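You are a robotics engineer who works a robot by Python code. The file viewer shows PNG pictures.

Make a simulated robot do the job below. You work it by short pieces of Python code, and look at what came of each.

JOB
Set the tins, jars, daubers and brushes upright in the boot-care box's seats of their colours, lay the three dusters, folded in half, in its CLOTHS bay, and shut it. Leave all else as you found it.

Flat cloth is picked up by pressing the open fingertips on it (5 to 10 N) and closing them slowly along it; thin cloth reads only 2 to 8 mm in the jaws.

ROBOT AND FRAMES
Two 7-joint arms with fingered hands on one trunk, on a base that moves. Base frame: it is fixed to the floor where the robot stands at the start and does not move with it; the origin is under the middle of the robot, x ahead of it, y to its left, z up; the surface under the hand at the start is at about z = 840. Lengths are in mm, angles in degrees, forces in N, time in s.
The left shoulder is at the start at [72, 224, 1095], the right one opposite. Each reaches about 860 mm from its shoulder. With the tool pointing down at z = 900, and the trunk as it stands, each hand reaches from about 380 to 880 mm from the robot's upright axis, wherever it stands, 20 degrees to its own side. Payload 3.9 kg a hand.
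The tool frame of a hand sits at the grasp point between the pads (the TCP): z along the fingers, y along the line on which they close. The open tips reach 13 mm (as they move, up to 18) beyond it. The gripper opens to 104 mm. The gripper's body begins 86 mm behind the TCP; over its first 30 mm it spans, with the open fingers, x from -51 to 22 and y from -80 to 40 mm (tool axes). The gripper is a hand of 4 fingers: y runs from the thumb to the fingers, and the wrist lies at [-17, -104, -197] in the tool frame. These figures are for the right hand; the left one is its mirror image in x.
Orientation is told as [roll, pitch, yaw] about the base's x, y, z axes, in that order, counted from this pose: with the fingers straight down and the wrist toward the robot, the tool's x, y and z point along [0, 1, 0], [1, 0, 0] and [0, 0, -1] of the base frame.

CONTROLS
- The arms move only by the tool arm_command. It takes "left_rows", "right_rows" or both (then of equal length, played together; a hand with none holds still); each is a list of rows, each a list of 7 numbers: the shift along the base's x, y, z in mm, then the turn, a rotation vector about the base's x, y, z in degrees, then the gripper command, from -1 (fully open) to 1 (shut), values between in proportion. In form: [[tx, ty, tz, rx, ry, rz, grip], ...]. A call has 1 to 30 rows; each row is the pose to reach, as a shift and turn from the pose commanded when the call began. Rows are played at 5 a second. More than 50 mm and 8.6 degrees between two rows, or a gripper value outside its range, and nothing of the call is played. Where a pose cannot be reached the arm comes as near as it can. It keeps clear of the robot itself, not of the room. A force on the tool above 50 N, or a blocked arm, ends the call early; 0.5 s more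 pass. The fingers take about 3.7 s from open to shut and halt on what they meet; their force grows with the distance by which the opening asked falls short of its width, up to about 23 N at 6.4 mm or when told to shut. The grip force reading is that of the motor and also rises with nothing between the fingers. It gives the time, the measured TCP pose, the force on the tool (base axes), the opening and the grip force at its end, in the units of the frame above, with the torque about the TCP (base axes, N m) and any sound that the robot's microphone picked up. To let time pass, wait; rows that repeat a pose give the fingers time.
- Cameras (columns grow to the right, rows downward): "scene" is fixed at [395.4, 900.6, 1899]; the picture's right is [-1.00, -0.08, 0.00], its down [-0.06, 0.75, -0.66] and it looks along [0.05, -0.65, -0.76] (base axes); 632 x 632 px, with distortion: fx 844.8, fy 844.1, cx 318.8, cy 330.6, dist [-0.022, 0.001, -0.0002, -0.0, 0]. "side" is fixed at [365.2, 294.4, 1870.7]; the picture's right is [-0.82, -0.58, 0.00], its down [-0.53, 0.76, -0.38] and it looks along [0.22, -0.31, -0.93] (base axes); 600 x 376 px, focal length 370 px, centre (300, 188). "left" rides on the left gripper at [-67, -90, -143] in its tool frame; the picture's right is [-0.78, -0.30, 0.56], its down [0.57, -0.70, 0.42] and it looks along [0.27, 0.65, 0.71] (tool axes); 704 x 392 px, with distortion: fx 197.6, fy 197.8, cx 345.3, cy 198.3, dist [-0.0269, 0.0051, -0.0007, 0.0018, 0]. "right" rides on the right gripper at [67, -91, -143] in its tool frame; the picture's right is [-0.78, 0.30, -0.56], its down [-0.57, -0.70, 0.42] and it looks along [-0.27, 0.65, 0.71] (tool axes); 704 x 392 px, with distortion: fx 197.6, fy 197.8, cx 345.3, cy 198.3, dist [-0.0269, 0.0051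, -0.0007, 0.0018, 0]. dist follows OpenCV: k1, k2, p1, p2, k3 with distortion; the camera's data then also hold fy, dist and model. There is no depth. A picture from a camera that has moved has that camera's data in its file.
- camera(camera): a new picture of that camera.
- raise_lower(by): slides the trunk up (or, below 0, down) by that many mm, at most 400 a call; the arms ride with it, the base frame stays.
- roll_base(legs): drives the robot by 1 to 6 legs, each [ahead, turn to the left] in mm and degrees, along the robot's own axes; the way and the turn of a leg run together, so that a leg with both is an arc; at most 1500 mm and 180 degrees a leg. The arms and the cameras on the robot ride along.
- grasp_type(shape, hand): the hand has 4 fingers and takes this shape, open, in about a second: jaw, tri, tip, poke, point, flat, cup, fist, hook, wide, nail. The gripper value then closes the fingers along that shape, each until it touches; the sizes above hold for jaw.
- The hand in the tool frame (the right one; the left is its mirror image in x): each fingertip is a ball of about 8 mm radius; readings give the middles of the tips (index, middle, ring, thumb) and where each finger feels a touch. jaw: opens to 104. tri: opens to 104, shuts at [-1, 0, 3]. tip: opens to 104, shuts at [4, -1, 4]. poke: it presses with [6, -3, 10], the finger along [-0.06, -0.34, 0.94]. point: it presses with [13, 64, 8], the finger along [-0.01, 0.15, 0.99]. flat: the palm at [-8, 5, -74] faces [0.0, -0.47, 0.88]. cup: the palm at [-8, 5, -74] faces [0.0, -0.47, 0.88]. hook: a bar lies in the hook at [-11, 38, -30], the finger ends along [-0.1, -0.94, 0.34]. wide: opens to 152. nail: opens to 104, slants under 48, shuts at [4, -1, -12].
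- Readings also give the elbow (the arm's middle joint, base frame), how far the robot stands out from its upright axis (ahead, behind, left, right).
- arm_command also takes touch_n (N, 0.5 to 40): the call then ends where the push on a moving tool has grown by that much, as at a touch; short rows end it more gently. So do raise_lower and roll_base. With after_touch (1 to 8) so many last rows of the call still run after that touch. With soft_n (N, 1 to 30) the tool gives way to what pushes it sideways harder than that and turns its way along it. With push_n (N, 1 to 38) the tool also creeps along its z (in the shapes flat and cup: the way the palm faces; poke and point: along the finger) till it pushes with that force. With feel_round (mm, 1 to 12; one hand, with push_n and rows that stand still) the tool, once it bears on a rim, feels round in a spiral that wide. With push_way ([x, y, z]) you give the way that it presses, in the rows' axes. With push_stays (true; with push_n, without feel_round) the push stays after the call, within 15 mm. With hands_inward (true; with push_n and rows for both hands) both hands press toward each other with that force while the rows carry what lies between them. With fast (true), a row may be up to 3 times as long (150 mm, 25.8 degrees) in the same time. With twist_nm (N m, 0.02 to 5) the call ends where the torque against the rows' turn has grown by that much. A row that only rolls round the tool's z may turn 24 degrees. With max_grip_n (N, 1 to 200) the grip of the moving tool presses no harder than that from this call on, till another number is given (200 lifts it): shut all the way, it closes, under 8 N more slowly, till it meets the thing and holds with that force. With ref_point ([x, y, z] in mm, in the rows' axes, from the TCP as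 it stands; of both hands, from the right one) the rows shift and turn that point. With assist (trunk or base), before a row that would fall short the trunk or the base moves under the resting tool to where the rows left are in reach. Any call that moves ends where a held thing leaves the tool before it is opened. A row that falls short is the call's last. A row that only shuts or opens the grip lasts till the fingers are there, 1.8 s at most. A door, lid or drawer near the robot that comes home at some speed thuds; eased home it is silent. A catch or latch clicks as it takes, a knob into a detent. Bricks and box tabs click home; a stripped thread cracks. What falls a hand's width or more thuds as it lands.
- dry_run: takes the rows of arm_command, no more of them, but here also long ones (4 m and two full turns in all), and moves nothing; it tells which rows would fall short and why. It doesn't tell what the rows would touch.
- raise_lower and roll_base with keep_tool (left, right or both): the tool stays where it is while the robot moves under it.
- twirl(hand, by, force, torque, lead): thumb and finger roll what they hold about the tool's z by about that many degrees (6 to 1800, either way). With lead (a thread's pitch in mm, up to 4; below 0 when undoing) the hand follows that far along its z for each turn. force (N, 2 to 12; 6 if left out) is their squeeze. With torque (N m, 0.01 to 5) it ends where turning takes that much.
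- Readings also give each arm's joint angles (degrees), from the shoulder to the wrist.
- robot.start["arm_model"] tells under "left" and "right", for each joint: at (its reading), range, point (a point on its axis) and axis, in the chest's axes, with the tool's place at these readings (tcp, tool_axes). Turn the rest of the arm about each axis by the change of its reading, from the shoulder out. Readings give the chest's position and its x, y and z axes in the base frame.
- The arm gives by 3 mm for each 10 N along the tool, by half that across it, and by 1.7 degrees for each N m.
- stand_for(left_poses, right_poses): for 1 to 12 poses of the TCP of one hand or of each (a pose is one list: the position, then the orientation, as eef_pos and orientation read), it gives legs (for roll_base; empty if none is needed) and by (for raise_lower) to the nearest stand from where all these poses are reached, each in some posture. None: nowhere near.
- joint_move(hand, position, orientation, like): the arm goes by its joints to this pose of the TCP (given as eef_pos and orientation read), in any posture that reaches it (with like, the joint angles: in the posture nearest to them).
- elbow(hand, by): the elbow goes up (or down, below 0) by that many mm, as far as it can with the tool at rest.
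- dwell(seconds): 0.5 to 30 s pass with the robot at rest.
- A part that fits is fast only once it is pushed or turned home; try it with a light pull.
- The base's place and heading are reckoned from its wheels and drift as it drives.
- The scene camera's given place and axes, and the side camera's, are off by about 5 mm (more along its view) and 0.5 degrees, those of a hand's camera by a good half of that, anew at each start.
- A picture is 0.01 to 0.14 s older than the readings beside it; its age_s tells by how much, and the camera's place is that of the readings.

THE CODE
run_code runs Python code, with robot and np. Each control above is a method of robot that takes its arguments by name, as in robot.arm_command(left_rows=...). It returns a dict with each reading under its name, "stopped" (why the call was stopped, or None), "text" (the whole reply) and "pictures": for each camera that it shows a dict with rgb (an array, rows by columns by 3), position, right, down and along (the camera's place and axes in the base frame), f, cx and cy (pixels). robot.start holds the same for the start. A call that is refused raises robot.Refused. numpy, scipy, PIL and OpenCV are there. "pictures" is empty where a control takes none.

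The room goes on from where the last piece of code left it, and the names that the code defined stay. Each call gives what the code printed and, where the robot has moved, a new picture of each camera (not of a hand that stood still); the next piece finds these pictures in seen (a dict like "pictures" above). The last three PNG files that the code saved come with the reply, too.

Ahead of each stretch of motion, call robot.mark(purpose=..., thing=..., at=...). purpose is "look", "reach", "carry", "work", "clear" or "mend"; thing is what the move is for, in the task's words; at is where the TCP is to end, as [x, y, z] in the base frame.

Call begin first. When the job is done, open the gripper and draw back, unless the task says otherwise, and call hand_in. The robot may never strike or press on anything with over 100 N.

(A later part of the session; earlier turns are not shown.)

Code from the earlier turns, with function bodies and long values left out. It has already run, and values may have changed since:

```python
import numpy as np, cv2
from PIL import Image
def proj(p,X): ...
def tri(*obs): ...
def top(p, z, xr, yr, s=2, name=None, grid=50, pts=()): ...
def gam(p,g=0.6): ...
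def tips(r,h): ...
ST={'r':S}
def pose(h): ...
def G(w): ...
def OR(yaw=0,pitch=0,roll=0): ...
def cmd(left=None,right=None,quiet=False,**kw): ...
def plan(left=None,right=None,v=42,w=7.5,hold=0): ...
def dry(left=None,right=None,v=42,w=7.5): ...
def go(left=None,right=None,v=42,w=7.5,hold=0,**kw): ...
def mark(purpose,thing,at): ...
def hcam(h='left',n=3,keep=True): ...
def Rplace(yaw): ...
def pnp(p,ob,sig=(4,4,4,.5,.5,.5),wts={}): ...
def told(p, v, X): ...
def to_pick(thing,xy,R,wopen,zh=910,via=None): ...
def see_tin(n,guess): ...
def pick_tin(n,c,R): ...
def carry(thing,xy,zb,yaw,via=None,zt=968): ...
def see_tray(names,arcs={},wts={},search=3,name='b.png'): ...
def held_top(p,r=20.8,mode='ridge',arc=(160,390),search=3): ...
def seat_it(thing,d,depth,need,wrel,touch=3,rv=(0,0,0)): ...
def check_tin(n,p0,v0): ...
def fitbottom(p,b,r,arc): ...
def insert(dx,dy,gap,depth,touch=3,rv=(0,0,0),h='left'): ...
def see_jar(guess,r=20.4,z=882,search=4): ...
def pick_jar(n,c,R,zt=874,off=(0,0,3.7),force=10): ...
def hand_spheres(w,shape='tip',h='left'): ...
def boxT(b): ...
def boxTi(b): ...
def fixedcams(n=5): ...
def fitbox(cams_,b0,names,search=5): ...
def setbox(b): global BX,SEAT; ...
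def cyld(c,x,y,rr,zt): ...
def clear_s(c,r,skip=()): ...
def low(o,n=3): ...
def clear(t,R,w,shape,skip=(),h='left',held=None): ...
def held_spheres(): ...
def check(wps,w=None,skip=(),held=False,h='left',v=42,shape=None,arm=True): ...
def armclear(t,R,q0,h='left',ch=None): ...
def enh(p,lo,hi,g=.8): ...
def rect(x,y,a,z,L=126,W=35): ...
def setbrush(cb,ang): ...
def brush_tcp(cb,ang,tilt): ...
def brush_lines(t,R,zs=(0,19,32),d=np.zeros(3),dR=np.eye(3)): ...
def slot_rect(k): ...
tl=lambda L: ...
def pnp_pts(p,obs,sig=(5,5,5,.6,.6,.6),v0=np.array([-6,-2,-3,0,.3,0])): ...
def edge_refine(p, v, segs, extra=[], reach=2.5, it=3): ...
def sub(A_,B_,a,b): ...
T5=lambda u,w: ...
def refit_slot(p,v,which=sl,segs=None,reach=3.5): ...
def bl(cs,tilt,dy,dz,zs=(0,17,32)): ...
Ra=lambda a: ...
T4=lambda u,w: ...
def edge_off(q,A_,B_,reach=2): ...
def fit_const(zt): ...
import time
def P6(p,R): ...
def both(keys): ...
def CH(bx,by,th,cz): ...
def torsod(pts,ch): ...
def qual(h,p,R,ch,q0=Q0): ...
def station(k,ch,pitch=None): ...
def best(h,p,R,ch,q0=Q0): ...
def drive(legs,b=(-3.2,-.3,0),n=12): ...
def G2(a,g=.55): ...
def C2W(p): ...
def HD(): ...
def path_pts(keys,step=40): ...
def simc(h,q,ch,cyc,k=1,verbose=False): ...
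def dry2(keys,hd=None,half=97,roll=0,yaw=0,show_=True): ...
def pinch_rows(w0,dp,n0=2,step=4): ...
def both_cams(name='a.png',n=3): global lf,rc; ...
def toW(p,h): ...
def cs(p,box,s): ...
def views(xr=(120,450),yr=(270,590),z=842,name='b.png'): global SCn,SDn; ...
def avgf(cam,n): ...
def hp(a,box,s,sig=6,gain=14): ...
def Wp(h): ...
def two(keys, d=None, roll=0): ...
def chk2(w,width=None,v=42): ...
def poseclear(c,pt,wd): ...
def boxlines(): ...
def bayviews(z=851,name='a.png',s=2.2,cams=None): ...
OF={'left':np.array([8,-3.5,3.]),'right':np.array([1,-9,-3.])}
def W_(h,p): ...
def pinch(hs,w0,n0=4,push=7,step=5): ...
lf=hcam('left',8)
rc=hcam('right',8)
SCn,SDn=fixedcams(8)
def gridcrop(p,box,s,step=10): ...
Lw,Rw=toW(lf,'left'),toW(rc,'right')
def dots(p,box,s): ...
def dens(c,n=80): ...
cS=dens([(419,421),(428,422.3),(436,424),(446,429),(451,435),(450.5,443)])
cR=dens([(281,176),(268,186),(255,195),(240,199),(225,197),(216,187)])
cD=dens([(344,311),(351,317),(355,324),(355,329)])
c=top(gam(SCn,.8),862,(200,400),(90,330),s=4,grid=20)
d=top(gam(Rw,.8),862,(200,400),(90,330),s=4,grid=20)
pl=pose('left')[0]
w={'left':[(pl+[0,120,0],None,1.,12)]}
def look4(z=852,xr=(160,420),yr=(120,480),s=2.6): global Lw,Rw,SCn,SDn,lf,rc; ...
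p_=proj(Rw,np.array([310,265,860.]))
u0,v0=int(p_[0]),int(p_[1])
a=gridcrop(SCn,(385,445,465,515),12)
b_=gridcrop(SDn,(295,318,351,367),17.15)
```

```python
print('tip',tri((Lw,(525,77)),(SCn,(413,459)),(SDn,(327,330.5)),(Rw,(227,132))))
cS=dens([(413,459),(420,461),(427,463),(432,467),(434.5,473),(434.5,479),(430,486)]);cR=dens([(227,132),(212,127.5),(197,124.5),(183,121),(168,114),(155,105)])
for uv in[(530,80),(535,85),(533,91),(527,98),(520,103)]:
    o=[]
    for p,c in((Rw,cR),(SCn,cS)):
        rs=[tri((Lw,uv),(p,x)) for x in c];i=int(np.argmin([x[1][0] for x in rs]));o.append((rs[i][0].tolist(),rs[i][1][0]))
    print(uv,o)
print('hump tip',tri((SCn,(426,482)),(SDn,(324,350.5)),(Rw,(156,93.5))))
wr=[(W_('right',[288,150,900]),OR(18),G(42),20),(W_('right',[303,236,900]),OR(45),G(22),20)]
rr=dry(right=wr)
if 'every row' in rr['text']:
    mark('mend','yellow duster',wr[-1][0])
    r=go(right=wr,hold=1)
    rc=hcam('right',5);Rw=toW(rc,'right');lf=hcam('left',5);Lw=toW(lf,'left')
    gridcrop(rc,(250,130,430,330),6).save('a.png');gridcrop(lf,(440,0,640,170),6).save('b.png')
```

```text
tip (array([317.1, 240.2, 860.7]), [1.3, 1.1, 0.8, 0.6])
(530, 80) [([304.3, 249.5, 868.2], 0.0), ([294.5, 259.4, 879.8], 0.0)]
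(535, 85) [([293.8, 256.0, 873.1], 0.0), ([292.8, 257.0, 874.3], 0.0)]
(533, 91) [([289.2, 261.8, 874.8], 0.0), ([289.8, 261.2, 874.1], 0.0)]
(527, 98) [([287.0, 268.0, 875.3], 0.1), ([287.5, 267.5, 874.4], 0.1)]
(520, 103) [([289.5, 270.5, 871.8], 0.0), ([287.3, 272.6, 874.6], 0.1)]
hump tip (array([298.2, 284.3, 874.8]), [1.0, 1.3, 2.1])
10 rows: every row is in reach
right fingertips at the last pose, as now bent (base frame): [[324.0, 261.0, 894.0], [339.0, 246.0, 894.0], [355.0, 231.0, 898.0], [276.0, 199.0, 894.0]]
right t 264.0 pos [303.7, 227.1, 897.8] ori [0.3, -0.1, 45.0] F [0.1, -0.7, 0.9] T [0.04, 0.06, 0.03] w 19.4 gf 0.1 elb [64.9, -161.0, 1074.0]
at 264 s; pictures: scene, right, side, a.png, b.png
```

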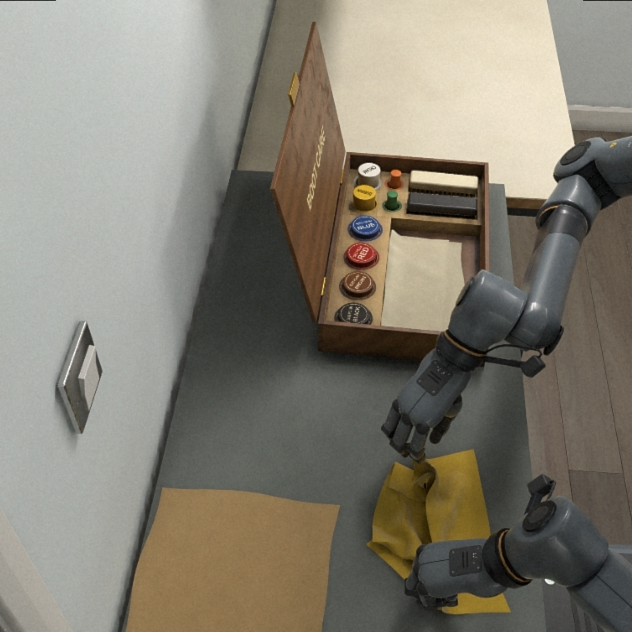

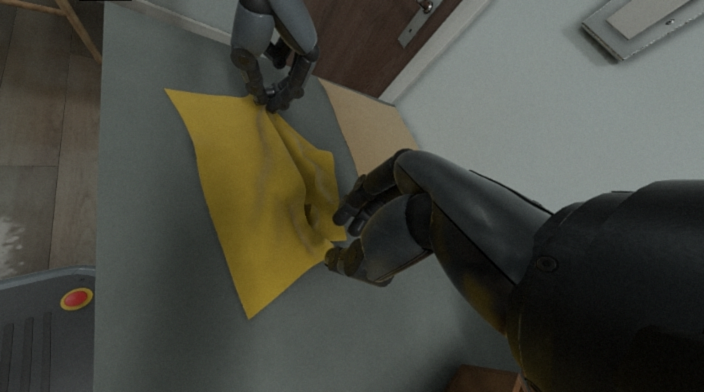

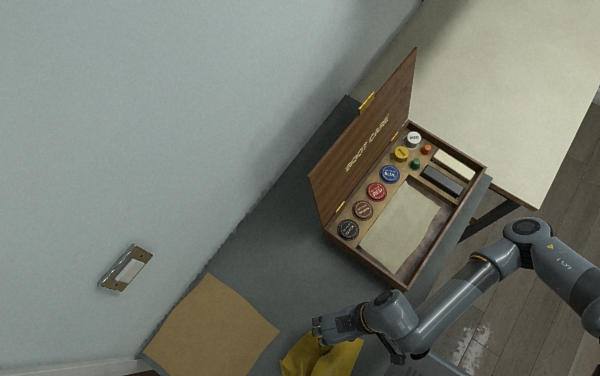

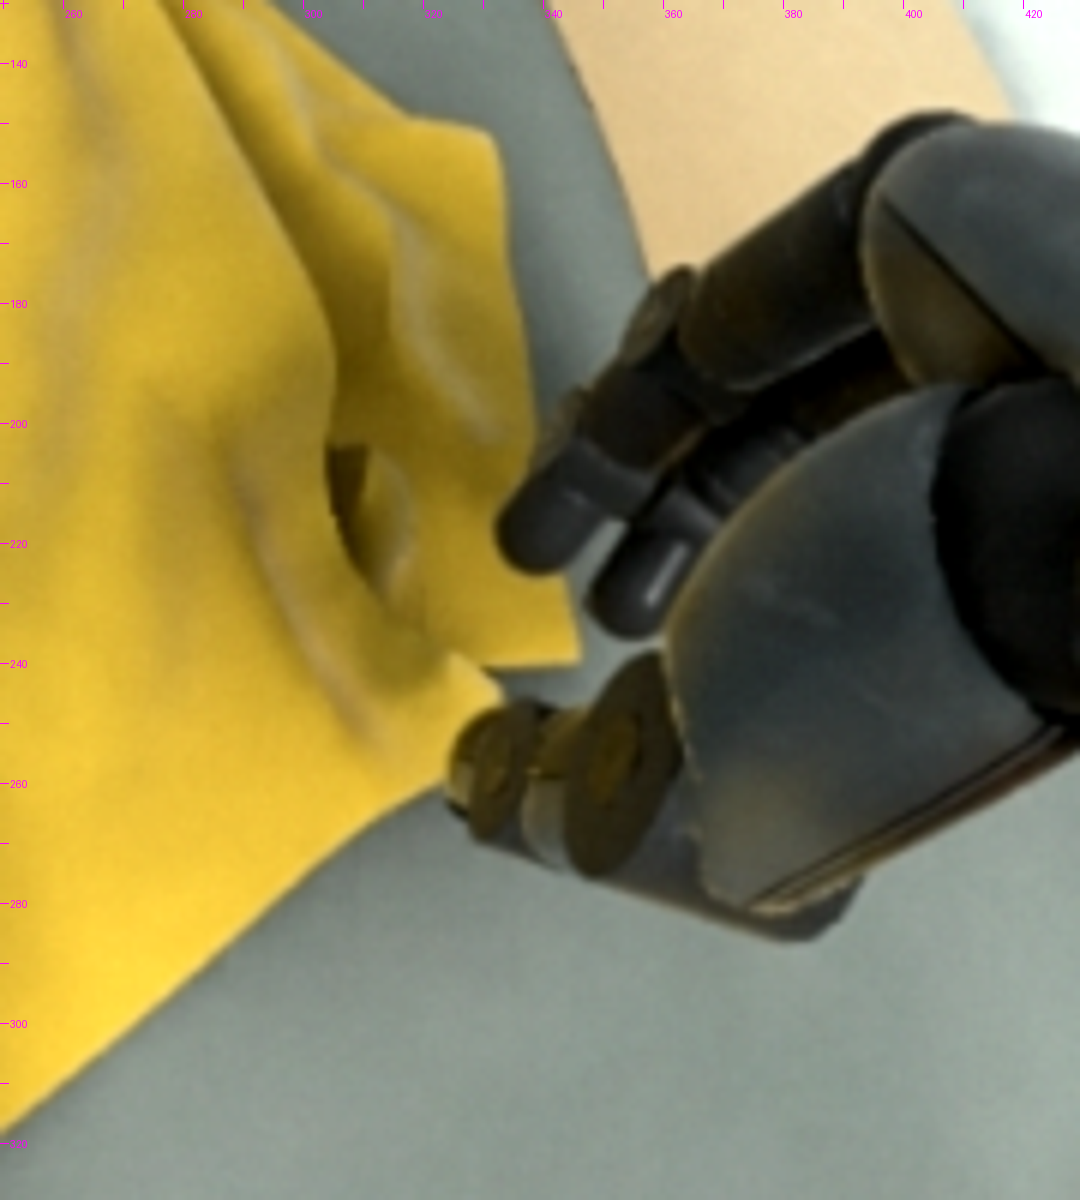

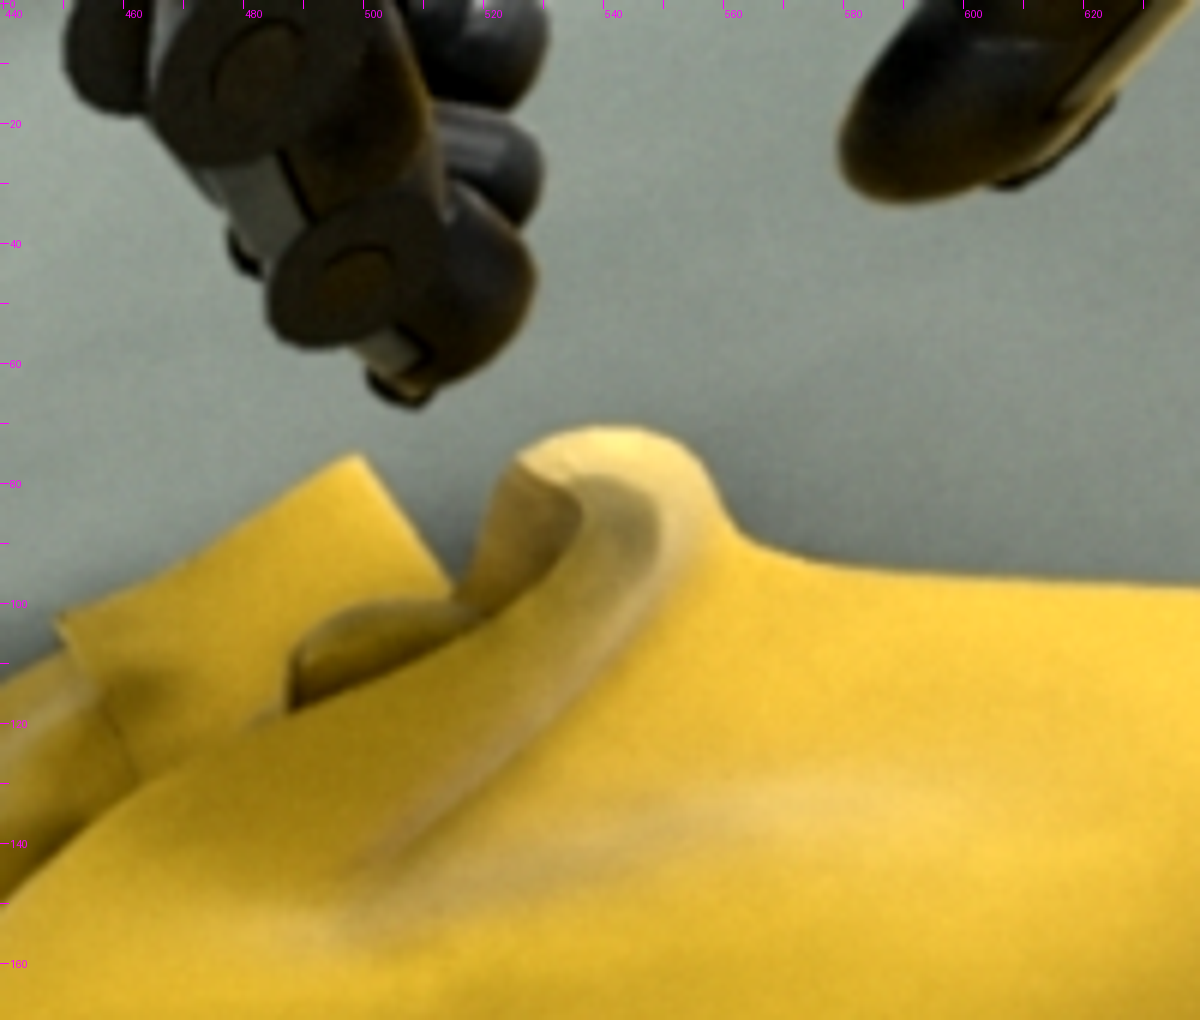

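```python
tp=tips(ST['r'],'right')-OF['right'];print(tp.round(1),proj(Lw,tp).round(1))
SCn,SDn=fixedcams(4)
print('index',tri((Lw,(515,48)),(Rw,proj(Rw,tp[0]))),'thumb',tri((Lw,(594,21)),(Rw,proj(Rw,tp[3]))))
wr=[(W_('right',[305,245,884]),OR(45),G(22),10),(W_('right',[305,245,866]),OR(45),G(22),8)]
mark('mend','yellow duster',wr[-1][0])
r=go(right=wr)
lf=hcam('left',3);gridcrop(lf,(440,20,640,170),6).save('b.png');rc=hcam('right',3);gridcrop(rc,(250,150,430,310),6).save('a.png')
```

```text
[[310.  255.1 897.6]
 [324.7 241.8 896.9]
 [337.8 227.5 900.6]
 [288.5 223.7 897.6]] [[517.5  45.5]
 [517.8  28.5]
 [521.7   5.4]
 [608.8   7.9]]
index (array([311.3, 255.6, 895.9]), [0.0, 0.0]) thumb (array([293.1, 224. , 890.8]), [0.1, 0.1])
right t 265.7 pos [306.5, 235.8, 862.7] ori [-0.4, -0.1, 45.0] F [-0.3, -0.7, 0.8] T [0.05, 0.01, 0.02] w 21.8 gf 0.1 elb [60.8, -148.1, 1061.0]
at 266 s; pictures: scene, right, side, b.png, a.png
```

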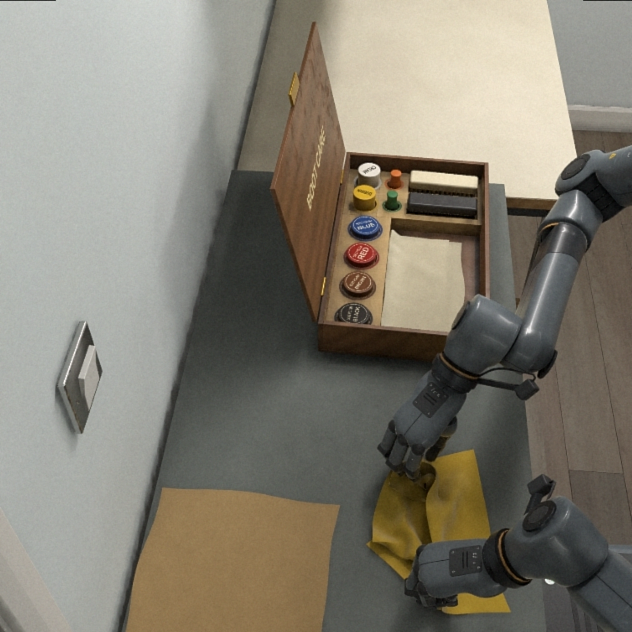

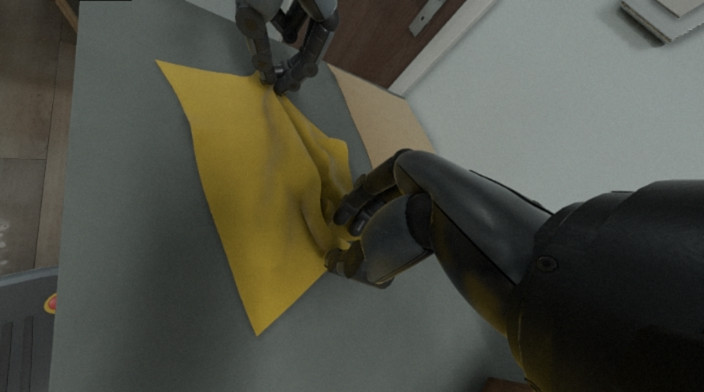

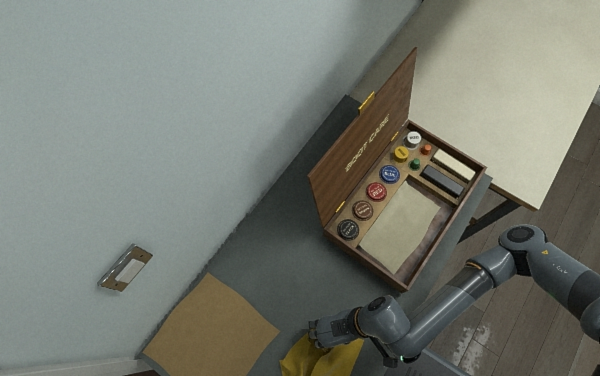

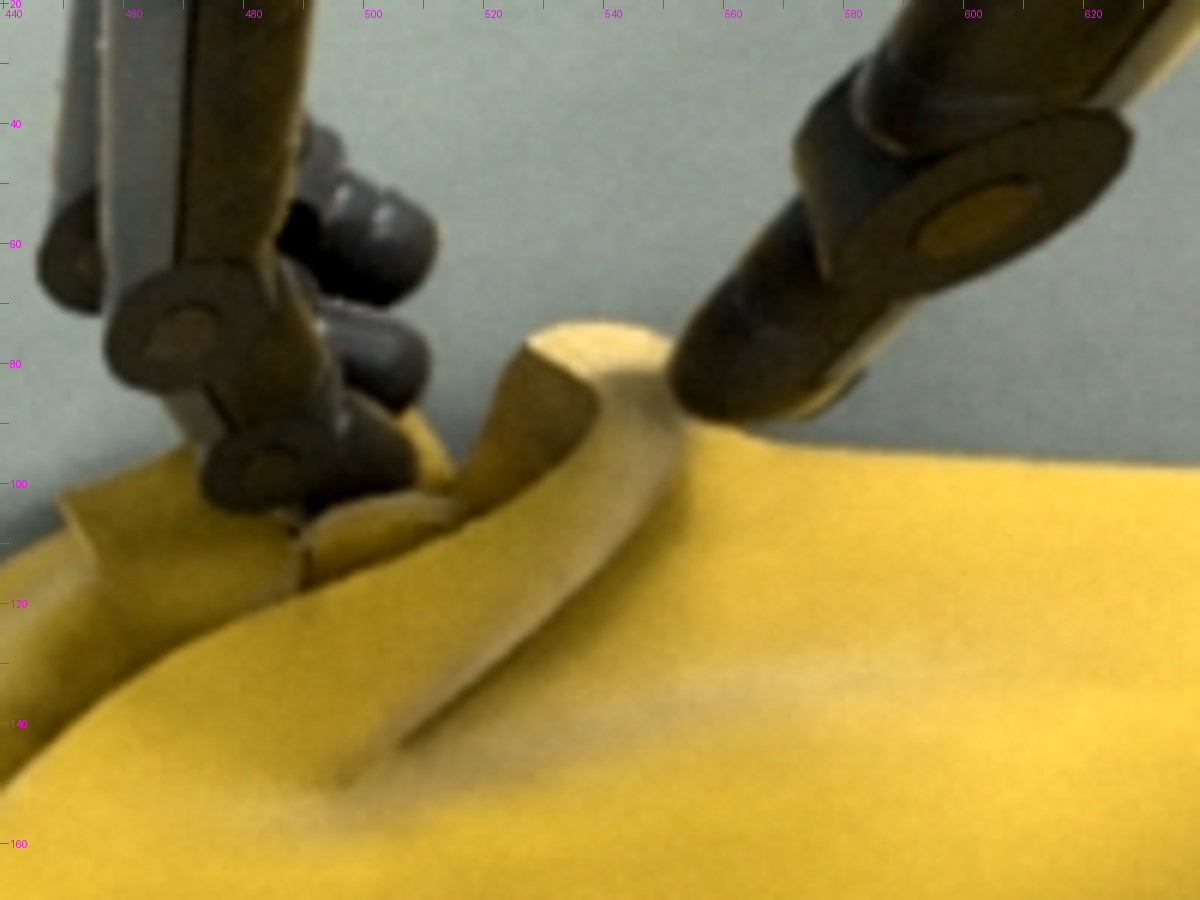

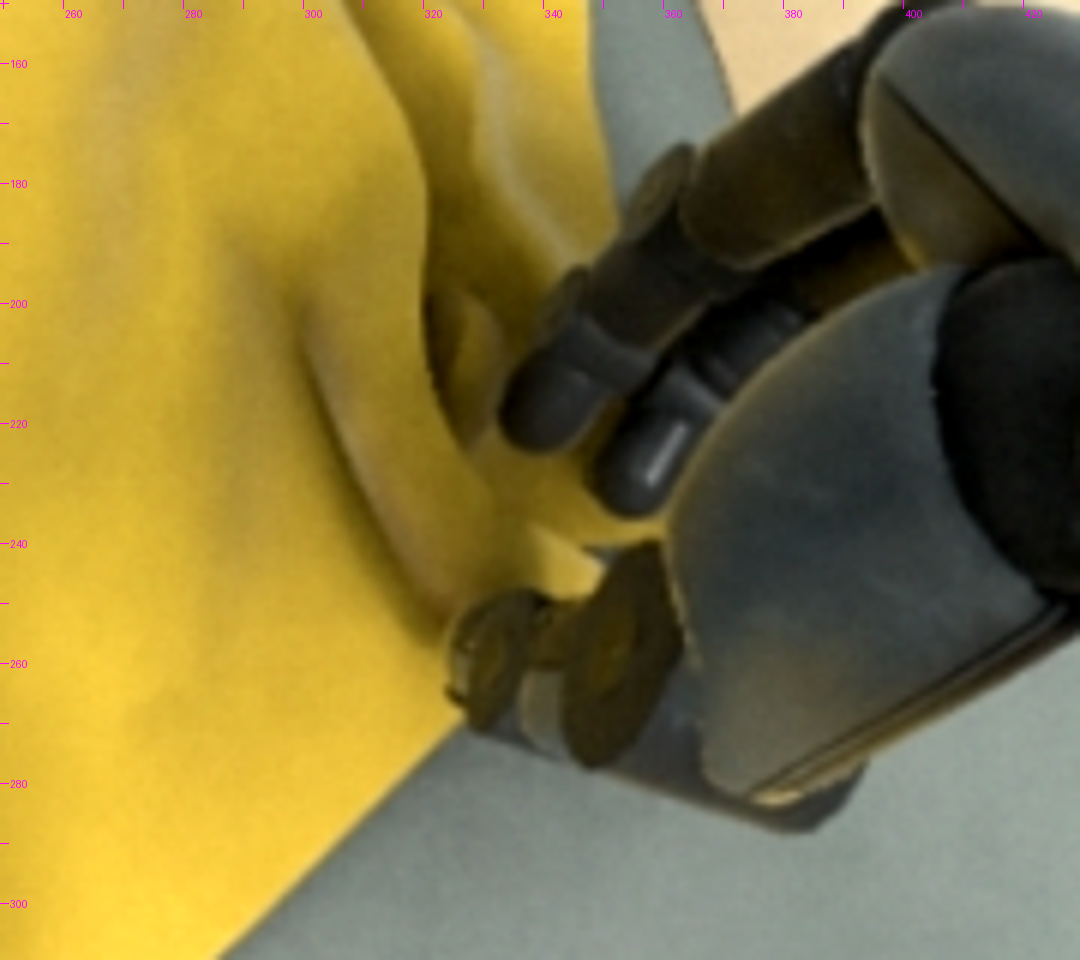

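```python
r=cmd(right=[[-1.5,1.5,-2,0,0,0,G(17)],[-2,1.5,-2,0,0,0,G(12)],[-2,1.5,-2,0,0,0,1.],[-2,1.5,-2,0,0,0,1.],[-2,1.5,-2,0,0,0,1.]])
print(r['right_fingertips'],r.get('right_touch'))
lf=hcam('left',3);gridcrop(lf,(440,20,640,170),6).save('b.png');rc=hcam('right',3);gridcrop(rc,(250,150,430,310),6).save('a.png')
```

```text
right t 267.3 pos [304.7, 236.7, 860.6] ori [-0.4, -0.1, 45.0] F [-0.3, -0.6, 1.1] T [0.03, 0.01, 0.01] w 6.4 gf 20.1 elb [59.9, -147.1, 1059.0]
    left_mean force: [-0.05, 0.07, -0.04]
    right_mean force: [-0.37, -0.55, 1.03]
[[7.5, 10.2, 4.2], [-11.1, 9.4, 3.1], [-30.6, 6.9, 1.5], [1.3, -3.8, 0.2]] None
at 268 s; pictures: scene, right, side, b.png, a.png
```

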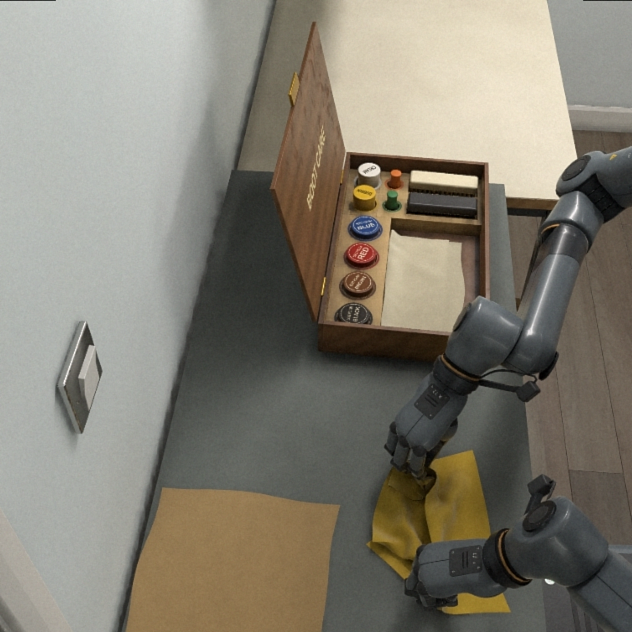

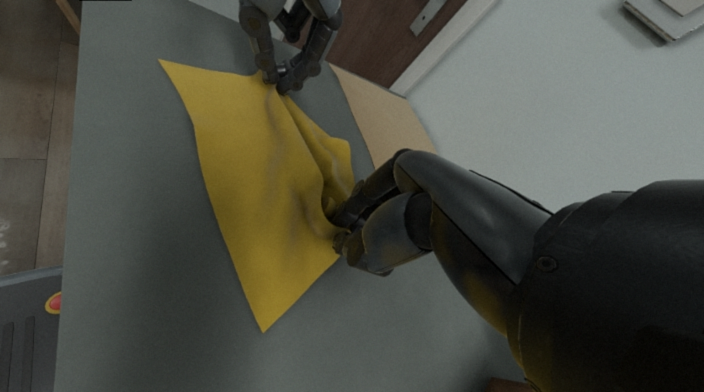

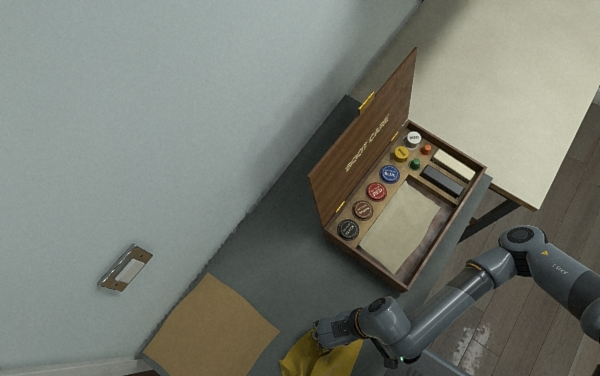

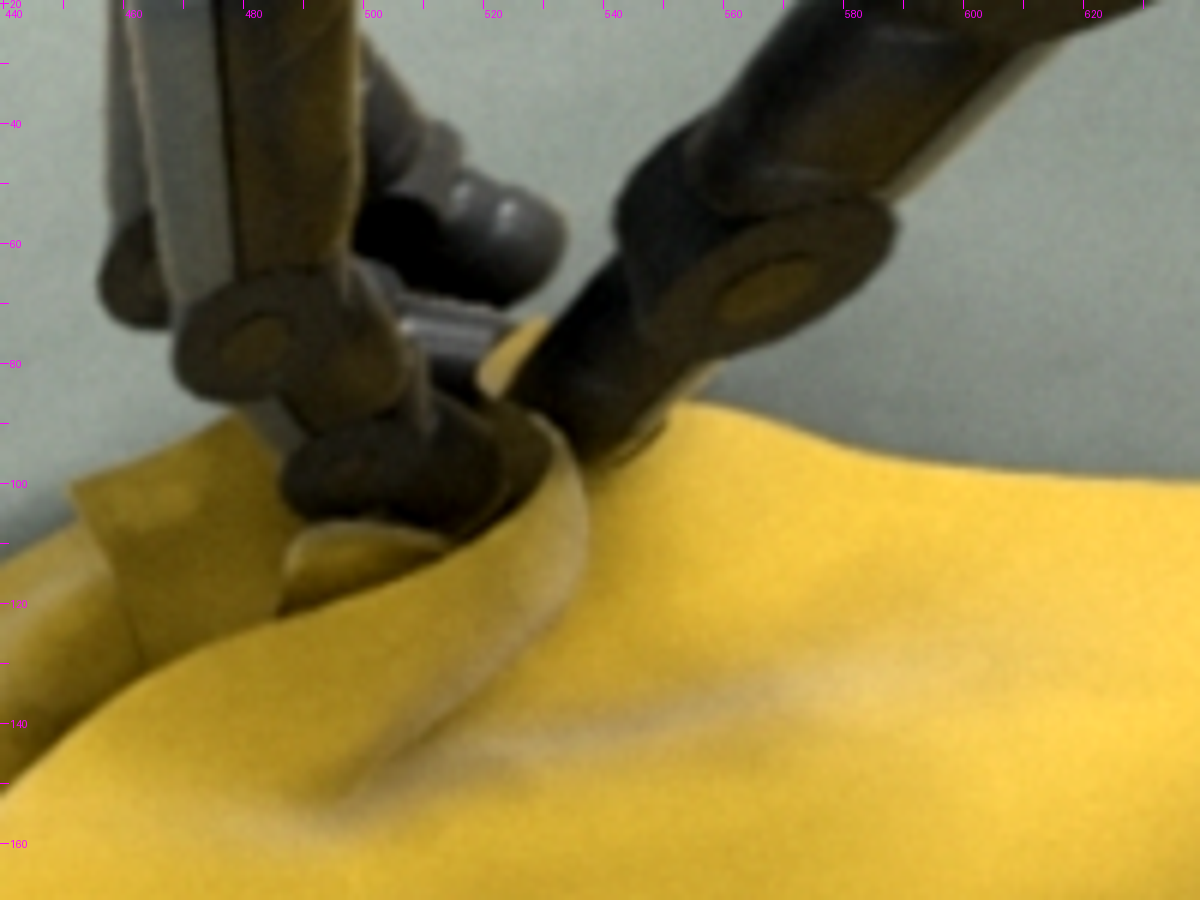

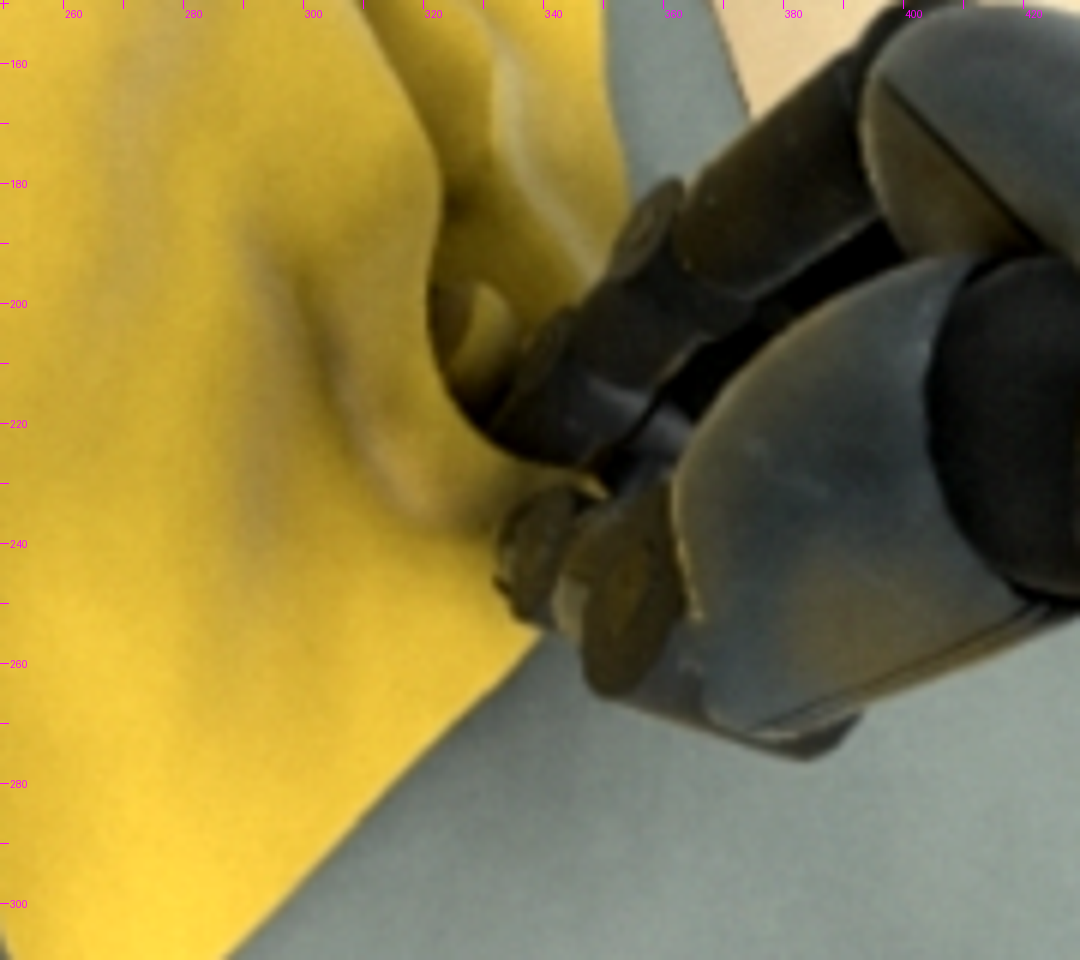

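```python
print(Wp('left'),Wp('right'))
w={'left':[(W_('left',[285,436,900]),OR(0,0),1.,12),(W_('left',[292,434,960]),OR(0,3),1.,20),(W_('left',[322,400,1030]),OR(0,9),1.,28)],
   'right':[(W_('right',[294,238,900]),OR(25,0),1.,12),(W_('right',[289,234,960]),OR(4,3),1.,20),(W_('right',[316,200,1030]),OR(0,9),1.,28)]}
ok,m=chk2(w)
o=plan(w['left'],w['right']);print(np.linalg.norm((pose('left')[0]-OF['left']+o['left'][:,:3])-(pose('right')[0]-OF['right']+o['right'][:,:3]),axis=1).round().tolist())
if ok:
    mark('carry','yellow duster',w['left'][-1][0])
    r=go(**w,hold=1)
    both_cams();SCn,SDn=fixedcams(5);cs(SCn,(350,330,500,600),4.5).save('b.png')
```

```text
[282.8 435.8 866.4] [303.7 245.7 863.6]
12 rows {'left': {'table': (15.3, 0), 'front': (312.8, 0), 'leftw': (312.8, 0), 'wall': (319.7, 11)}, 'right': {'table': (12.2, 0), 'leftw': (133.4, 0), 'front': (141.2, 0), 'tray': (178.7, 4)}} every row is in reach
[192.0, 193.0, 195.0, 197.0, 198.0, 199.0, 199.0, 199.0, 199.0, 199.0, 200.0, 200.0]
left t 270.6 pos [330.0, 396.0, 1033.0] ori [-0.2, 9.1, 0.1] F [-0.3, 0.3, -0.1] T [-0.05, -0.05, -0.01] w 6.6 gf 19.8 elb [66.8, 674.9, 1382.0]
right t 270.6 pos [316.0, 191.3, 1026.9] ori [0.0, 9.0, 0.0] F [-0.2, -0.4, 0.4] T [0.06, 0.0, 0.02] w 3.5 gf 19.6 elb [92.9, -73.9, 1043.9]
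at 272 s; pictures: scene, right, left, side, a.png, b.png
```

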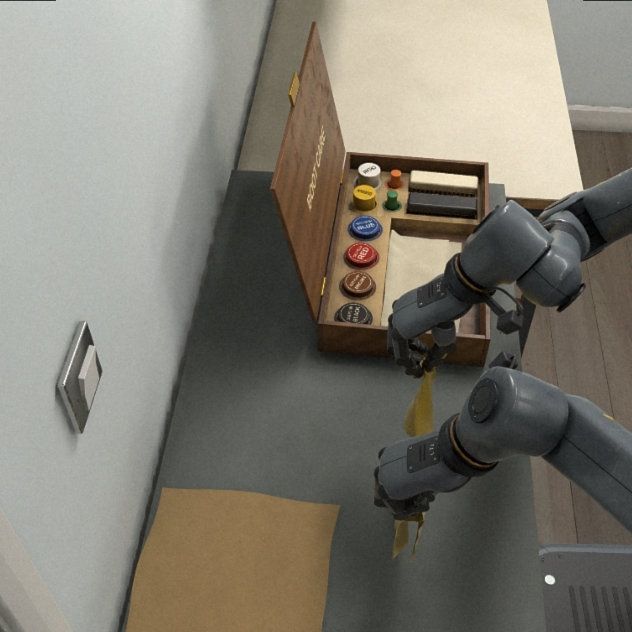

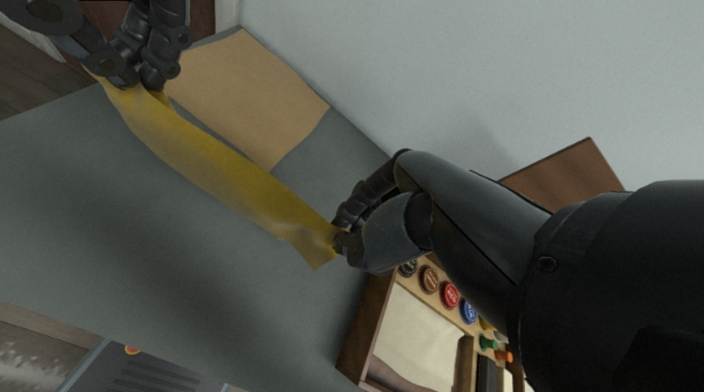

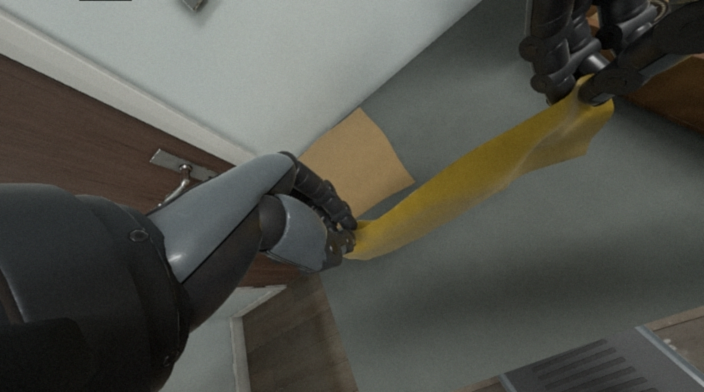

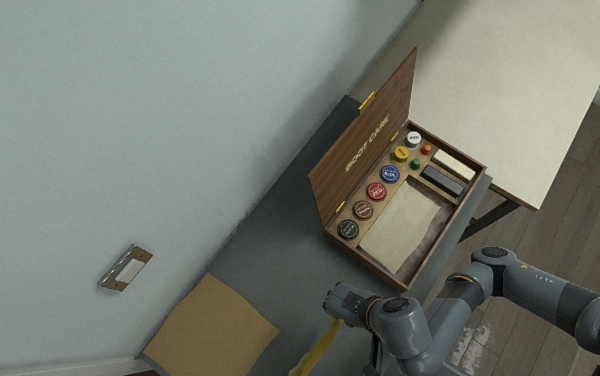

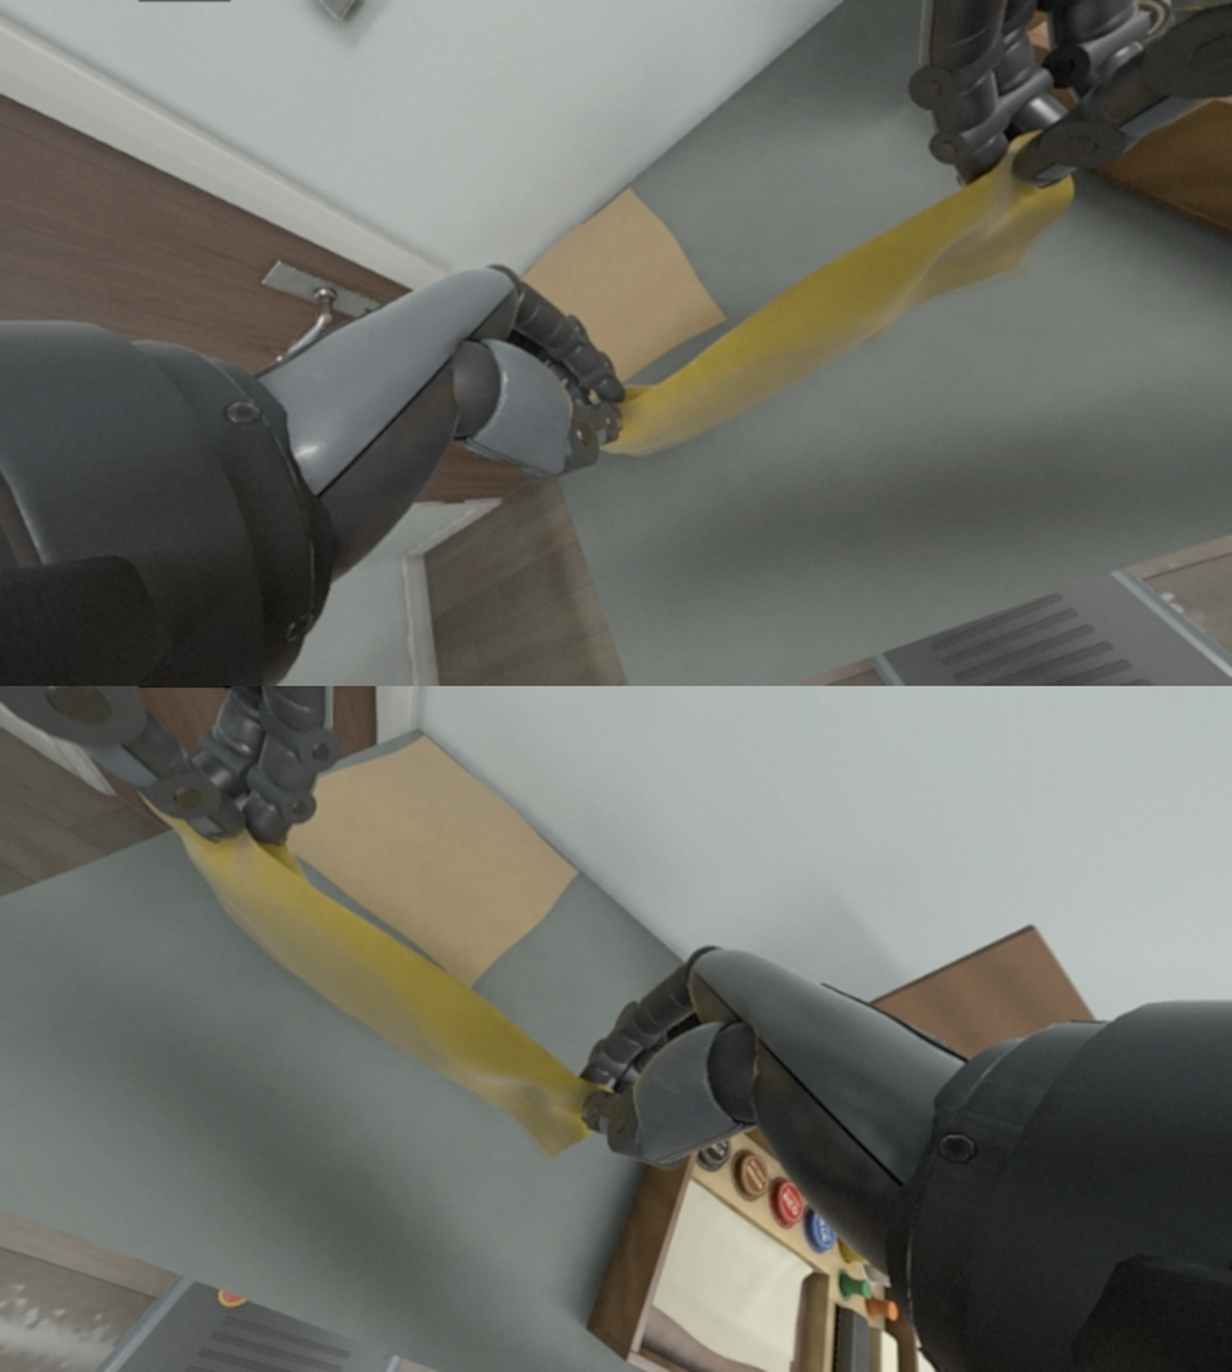

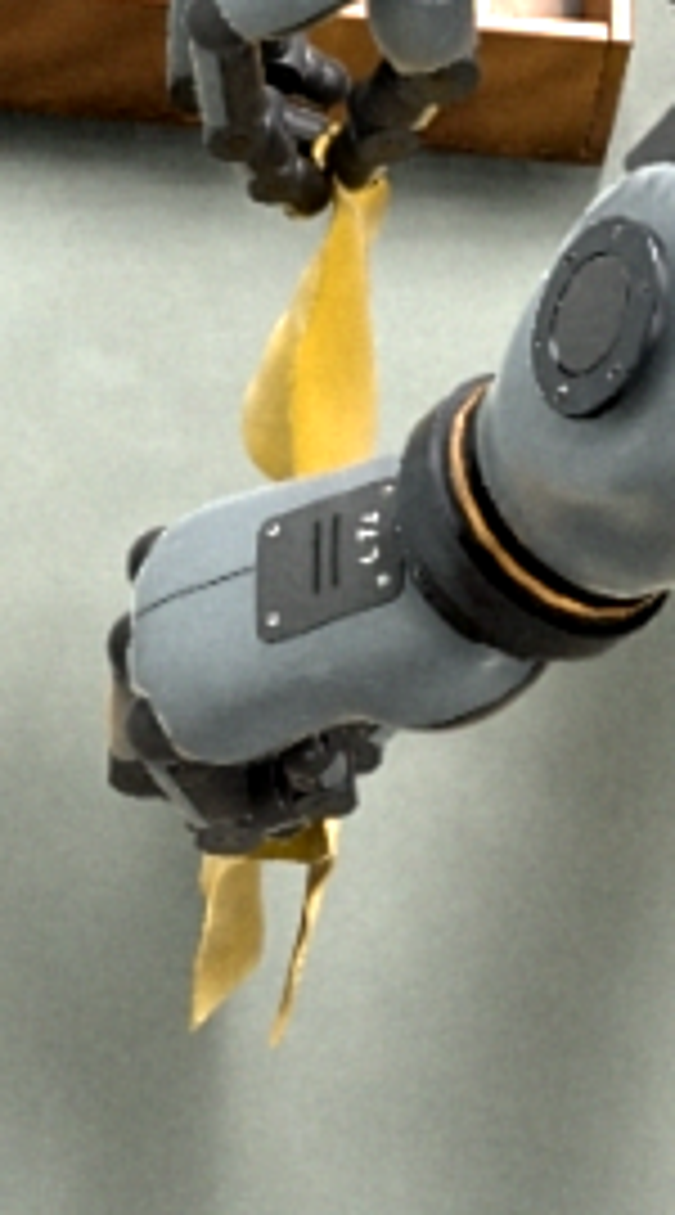

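```python
time.sleep(2.5)
lf=hcam('left',3);rc=hcam('right',3);SCn,SDn=fixedcams(5);Lw,Rw=toW(lf,'left'),toW(rc,'right')
gridcrop(lf,(320,50,640,280),4).save('a.png');gridcrop(rc,(60,50,380,290),4).save('b.png')
a=gridcrop(SCn,(375,355,455,570),5.5);b_=gridcrop(SDn,(275,305,355,376),10)
im=Image.new('RGB',(a.width+b_.width,a.height));im.paste(a,(0,0));im.paste(b_,(a.width,0));im.save('c.png')
print(Wp('left'),Wp('right'))
```

```text
[ 322.   399.5 1030. ] [ 315.   200.3 1029.9]
at 272 s; pictures: a.png, b.png, c.png
```

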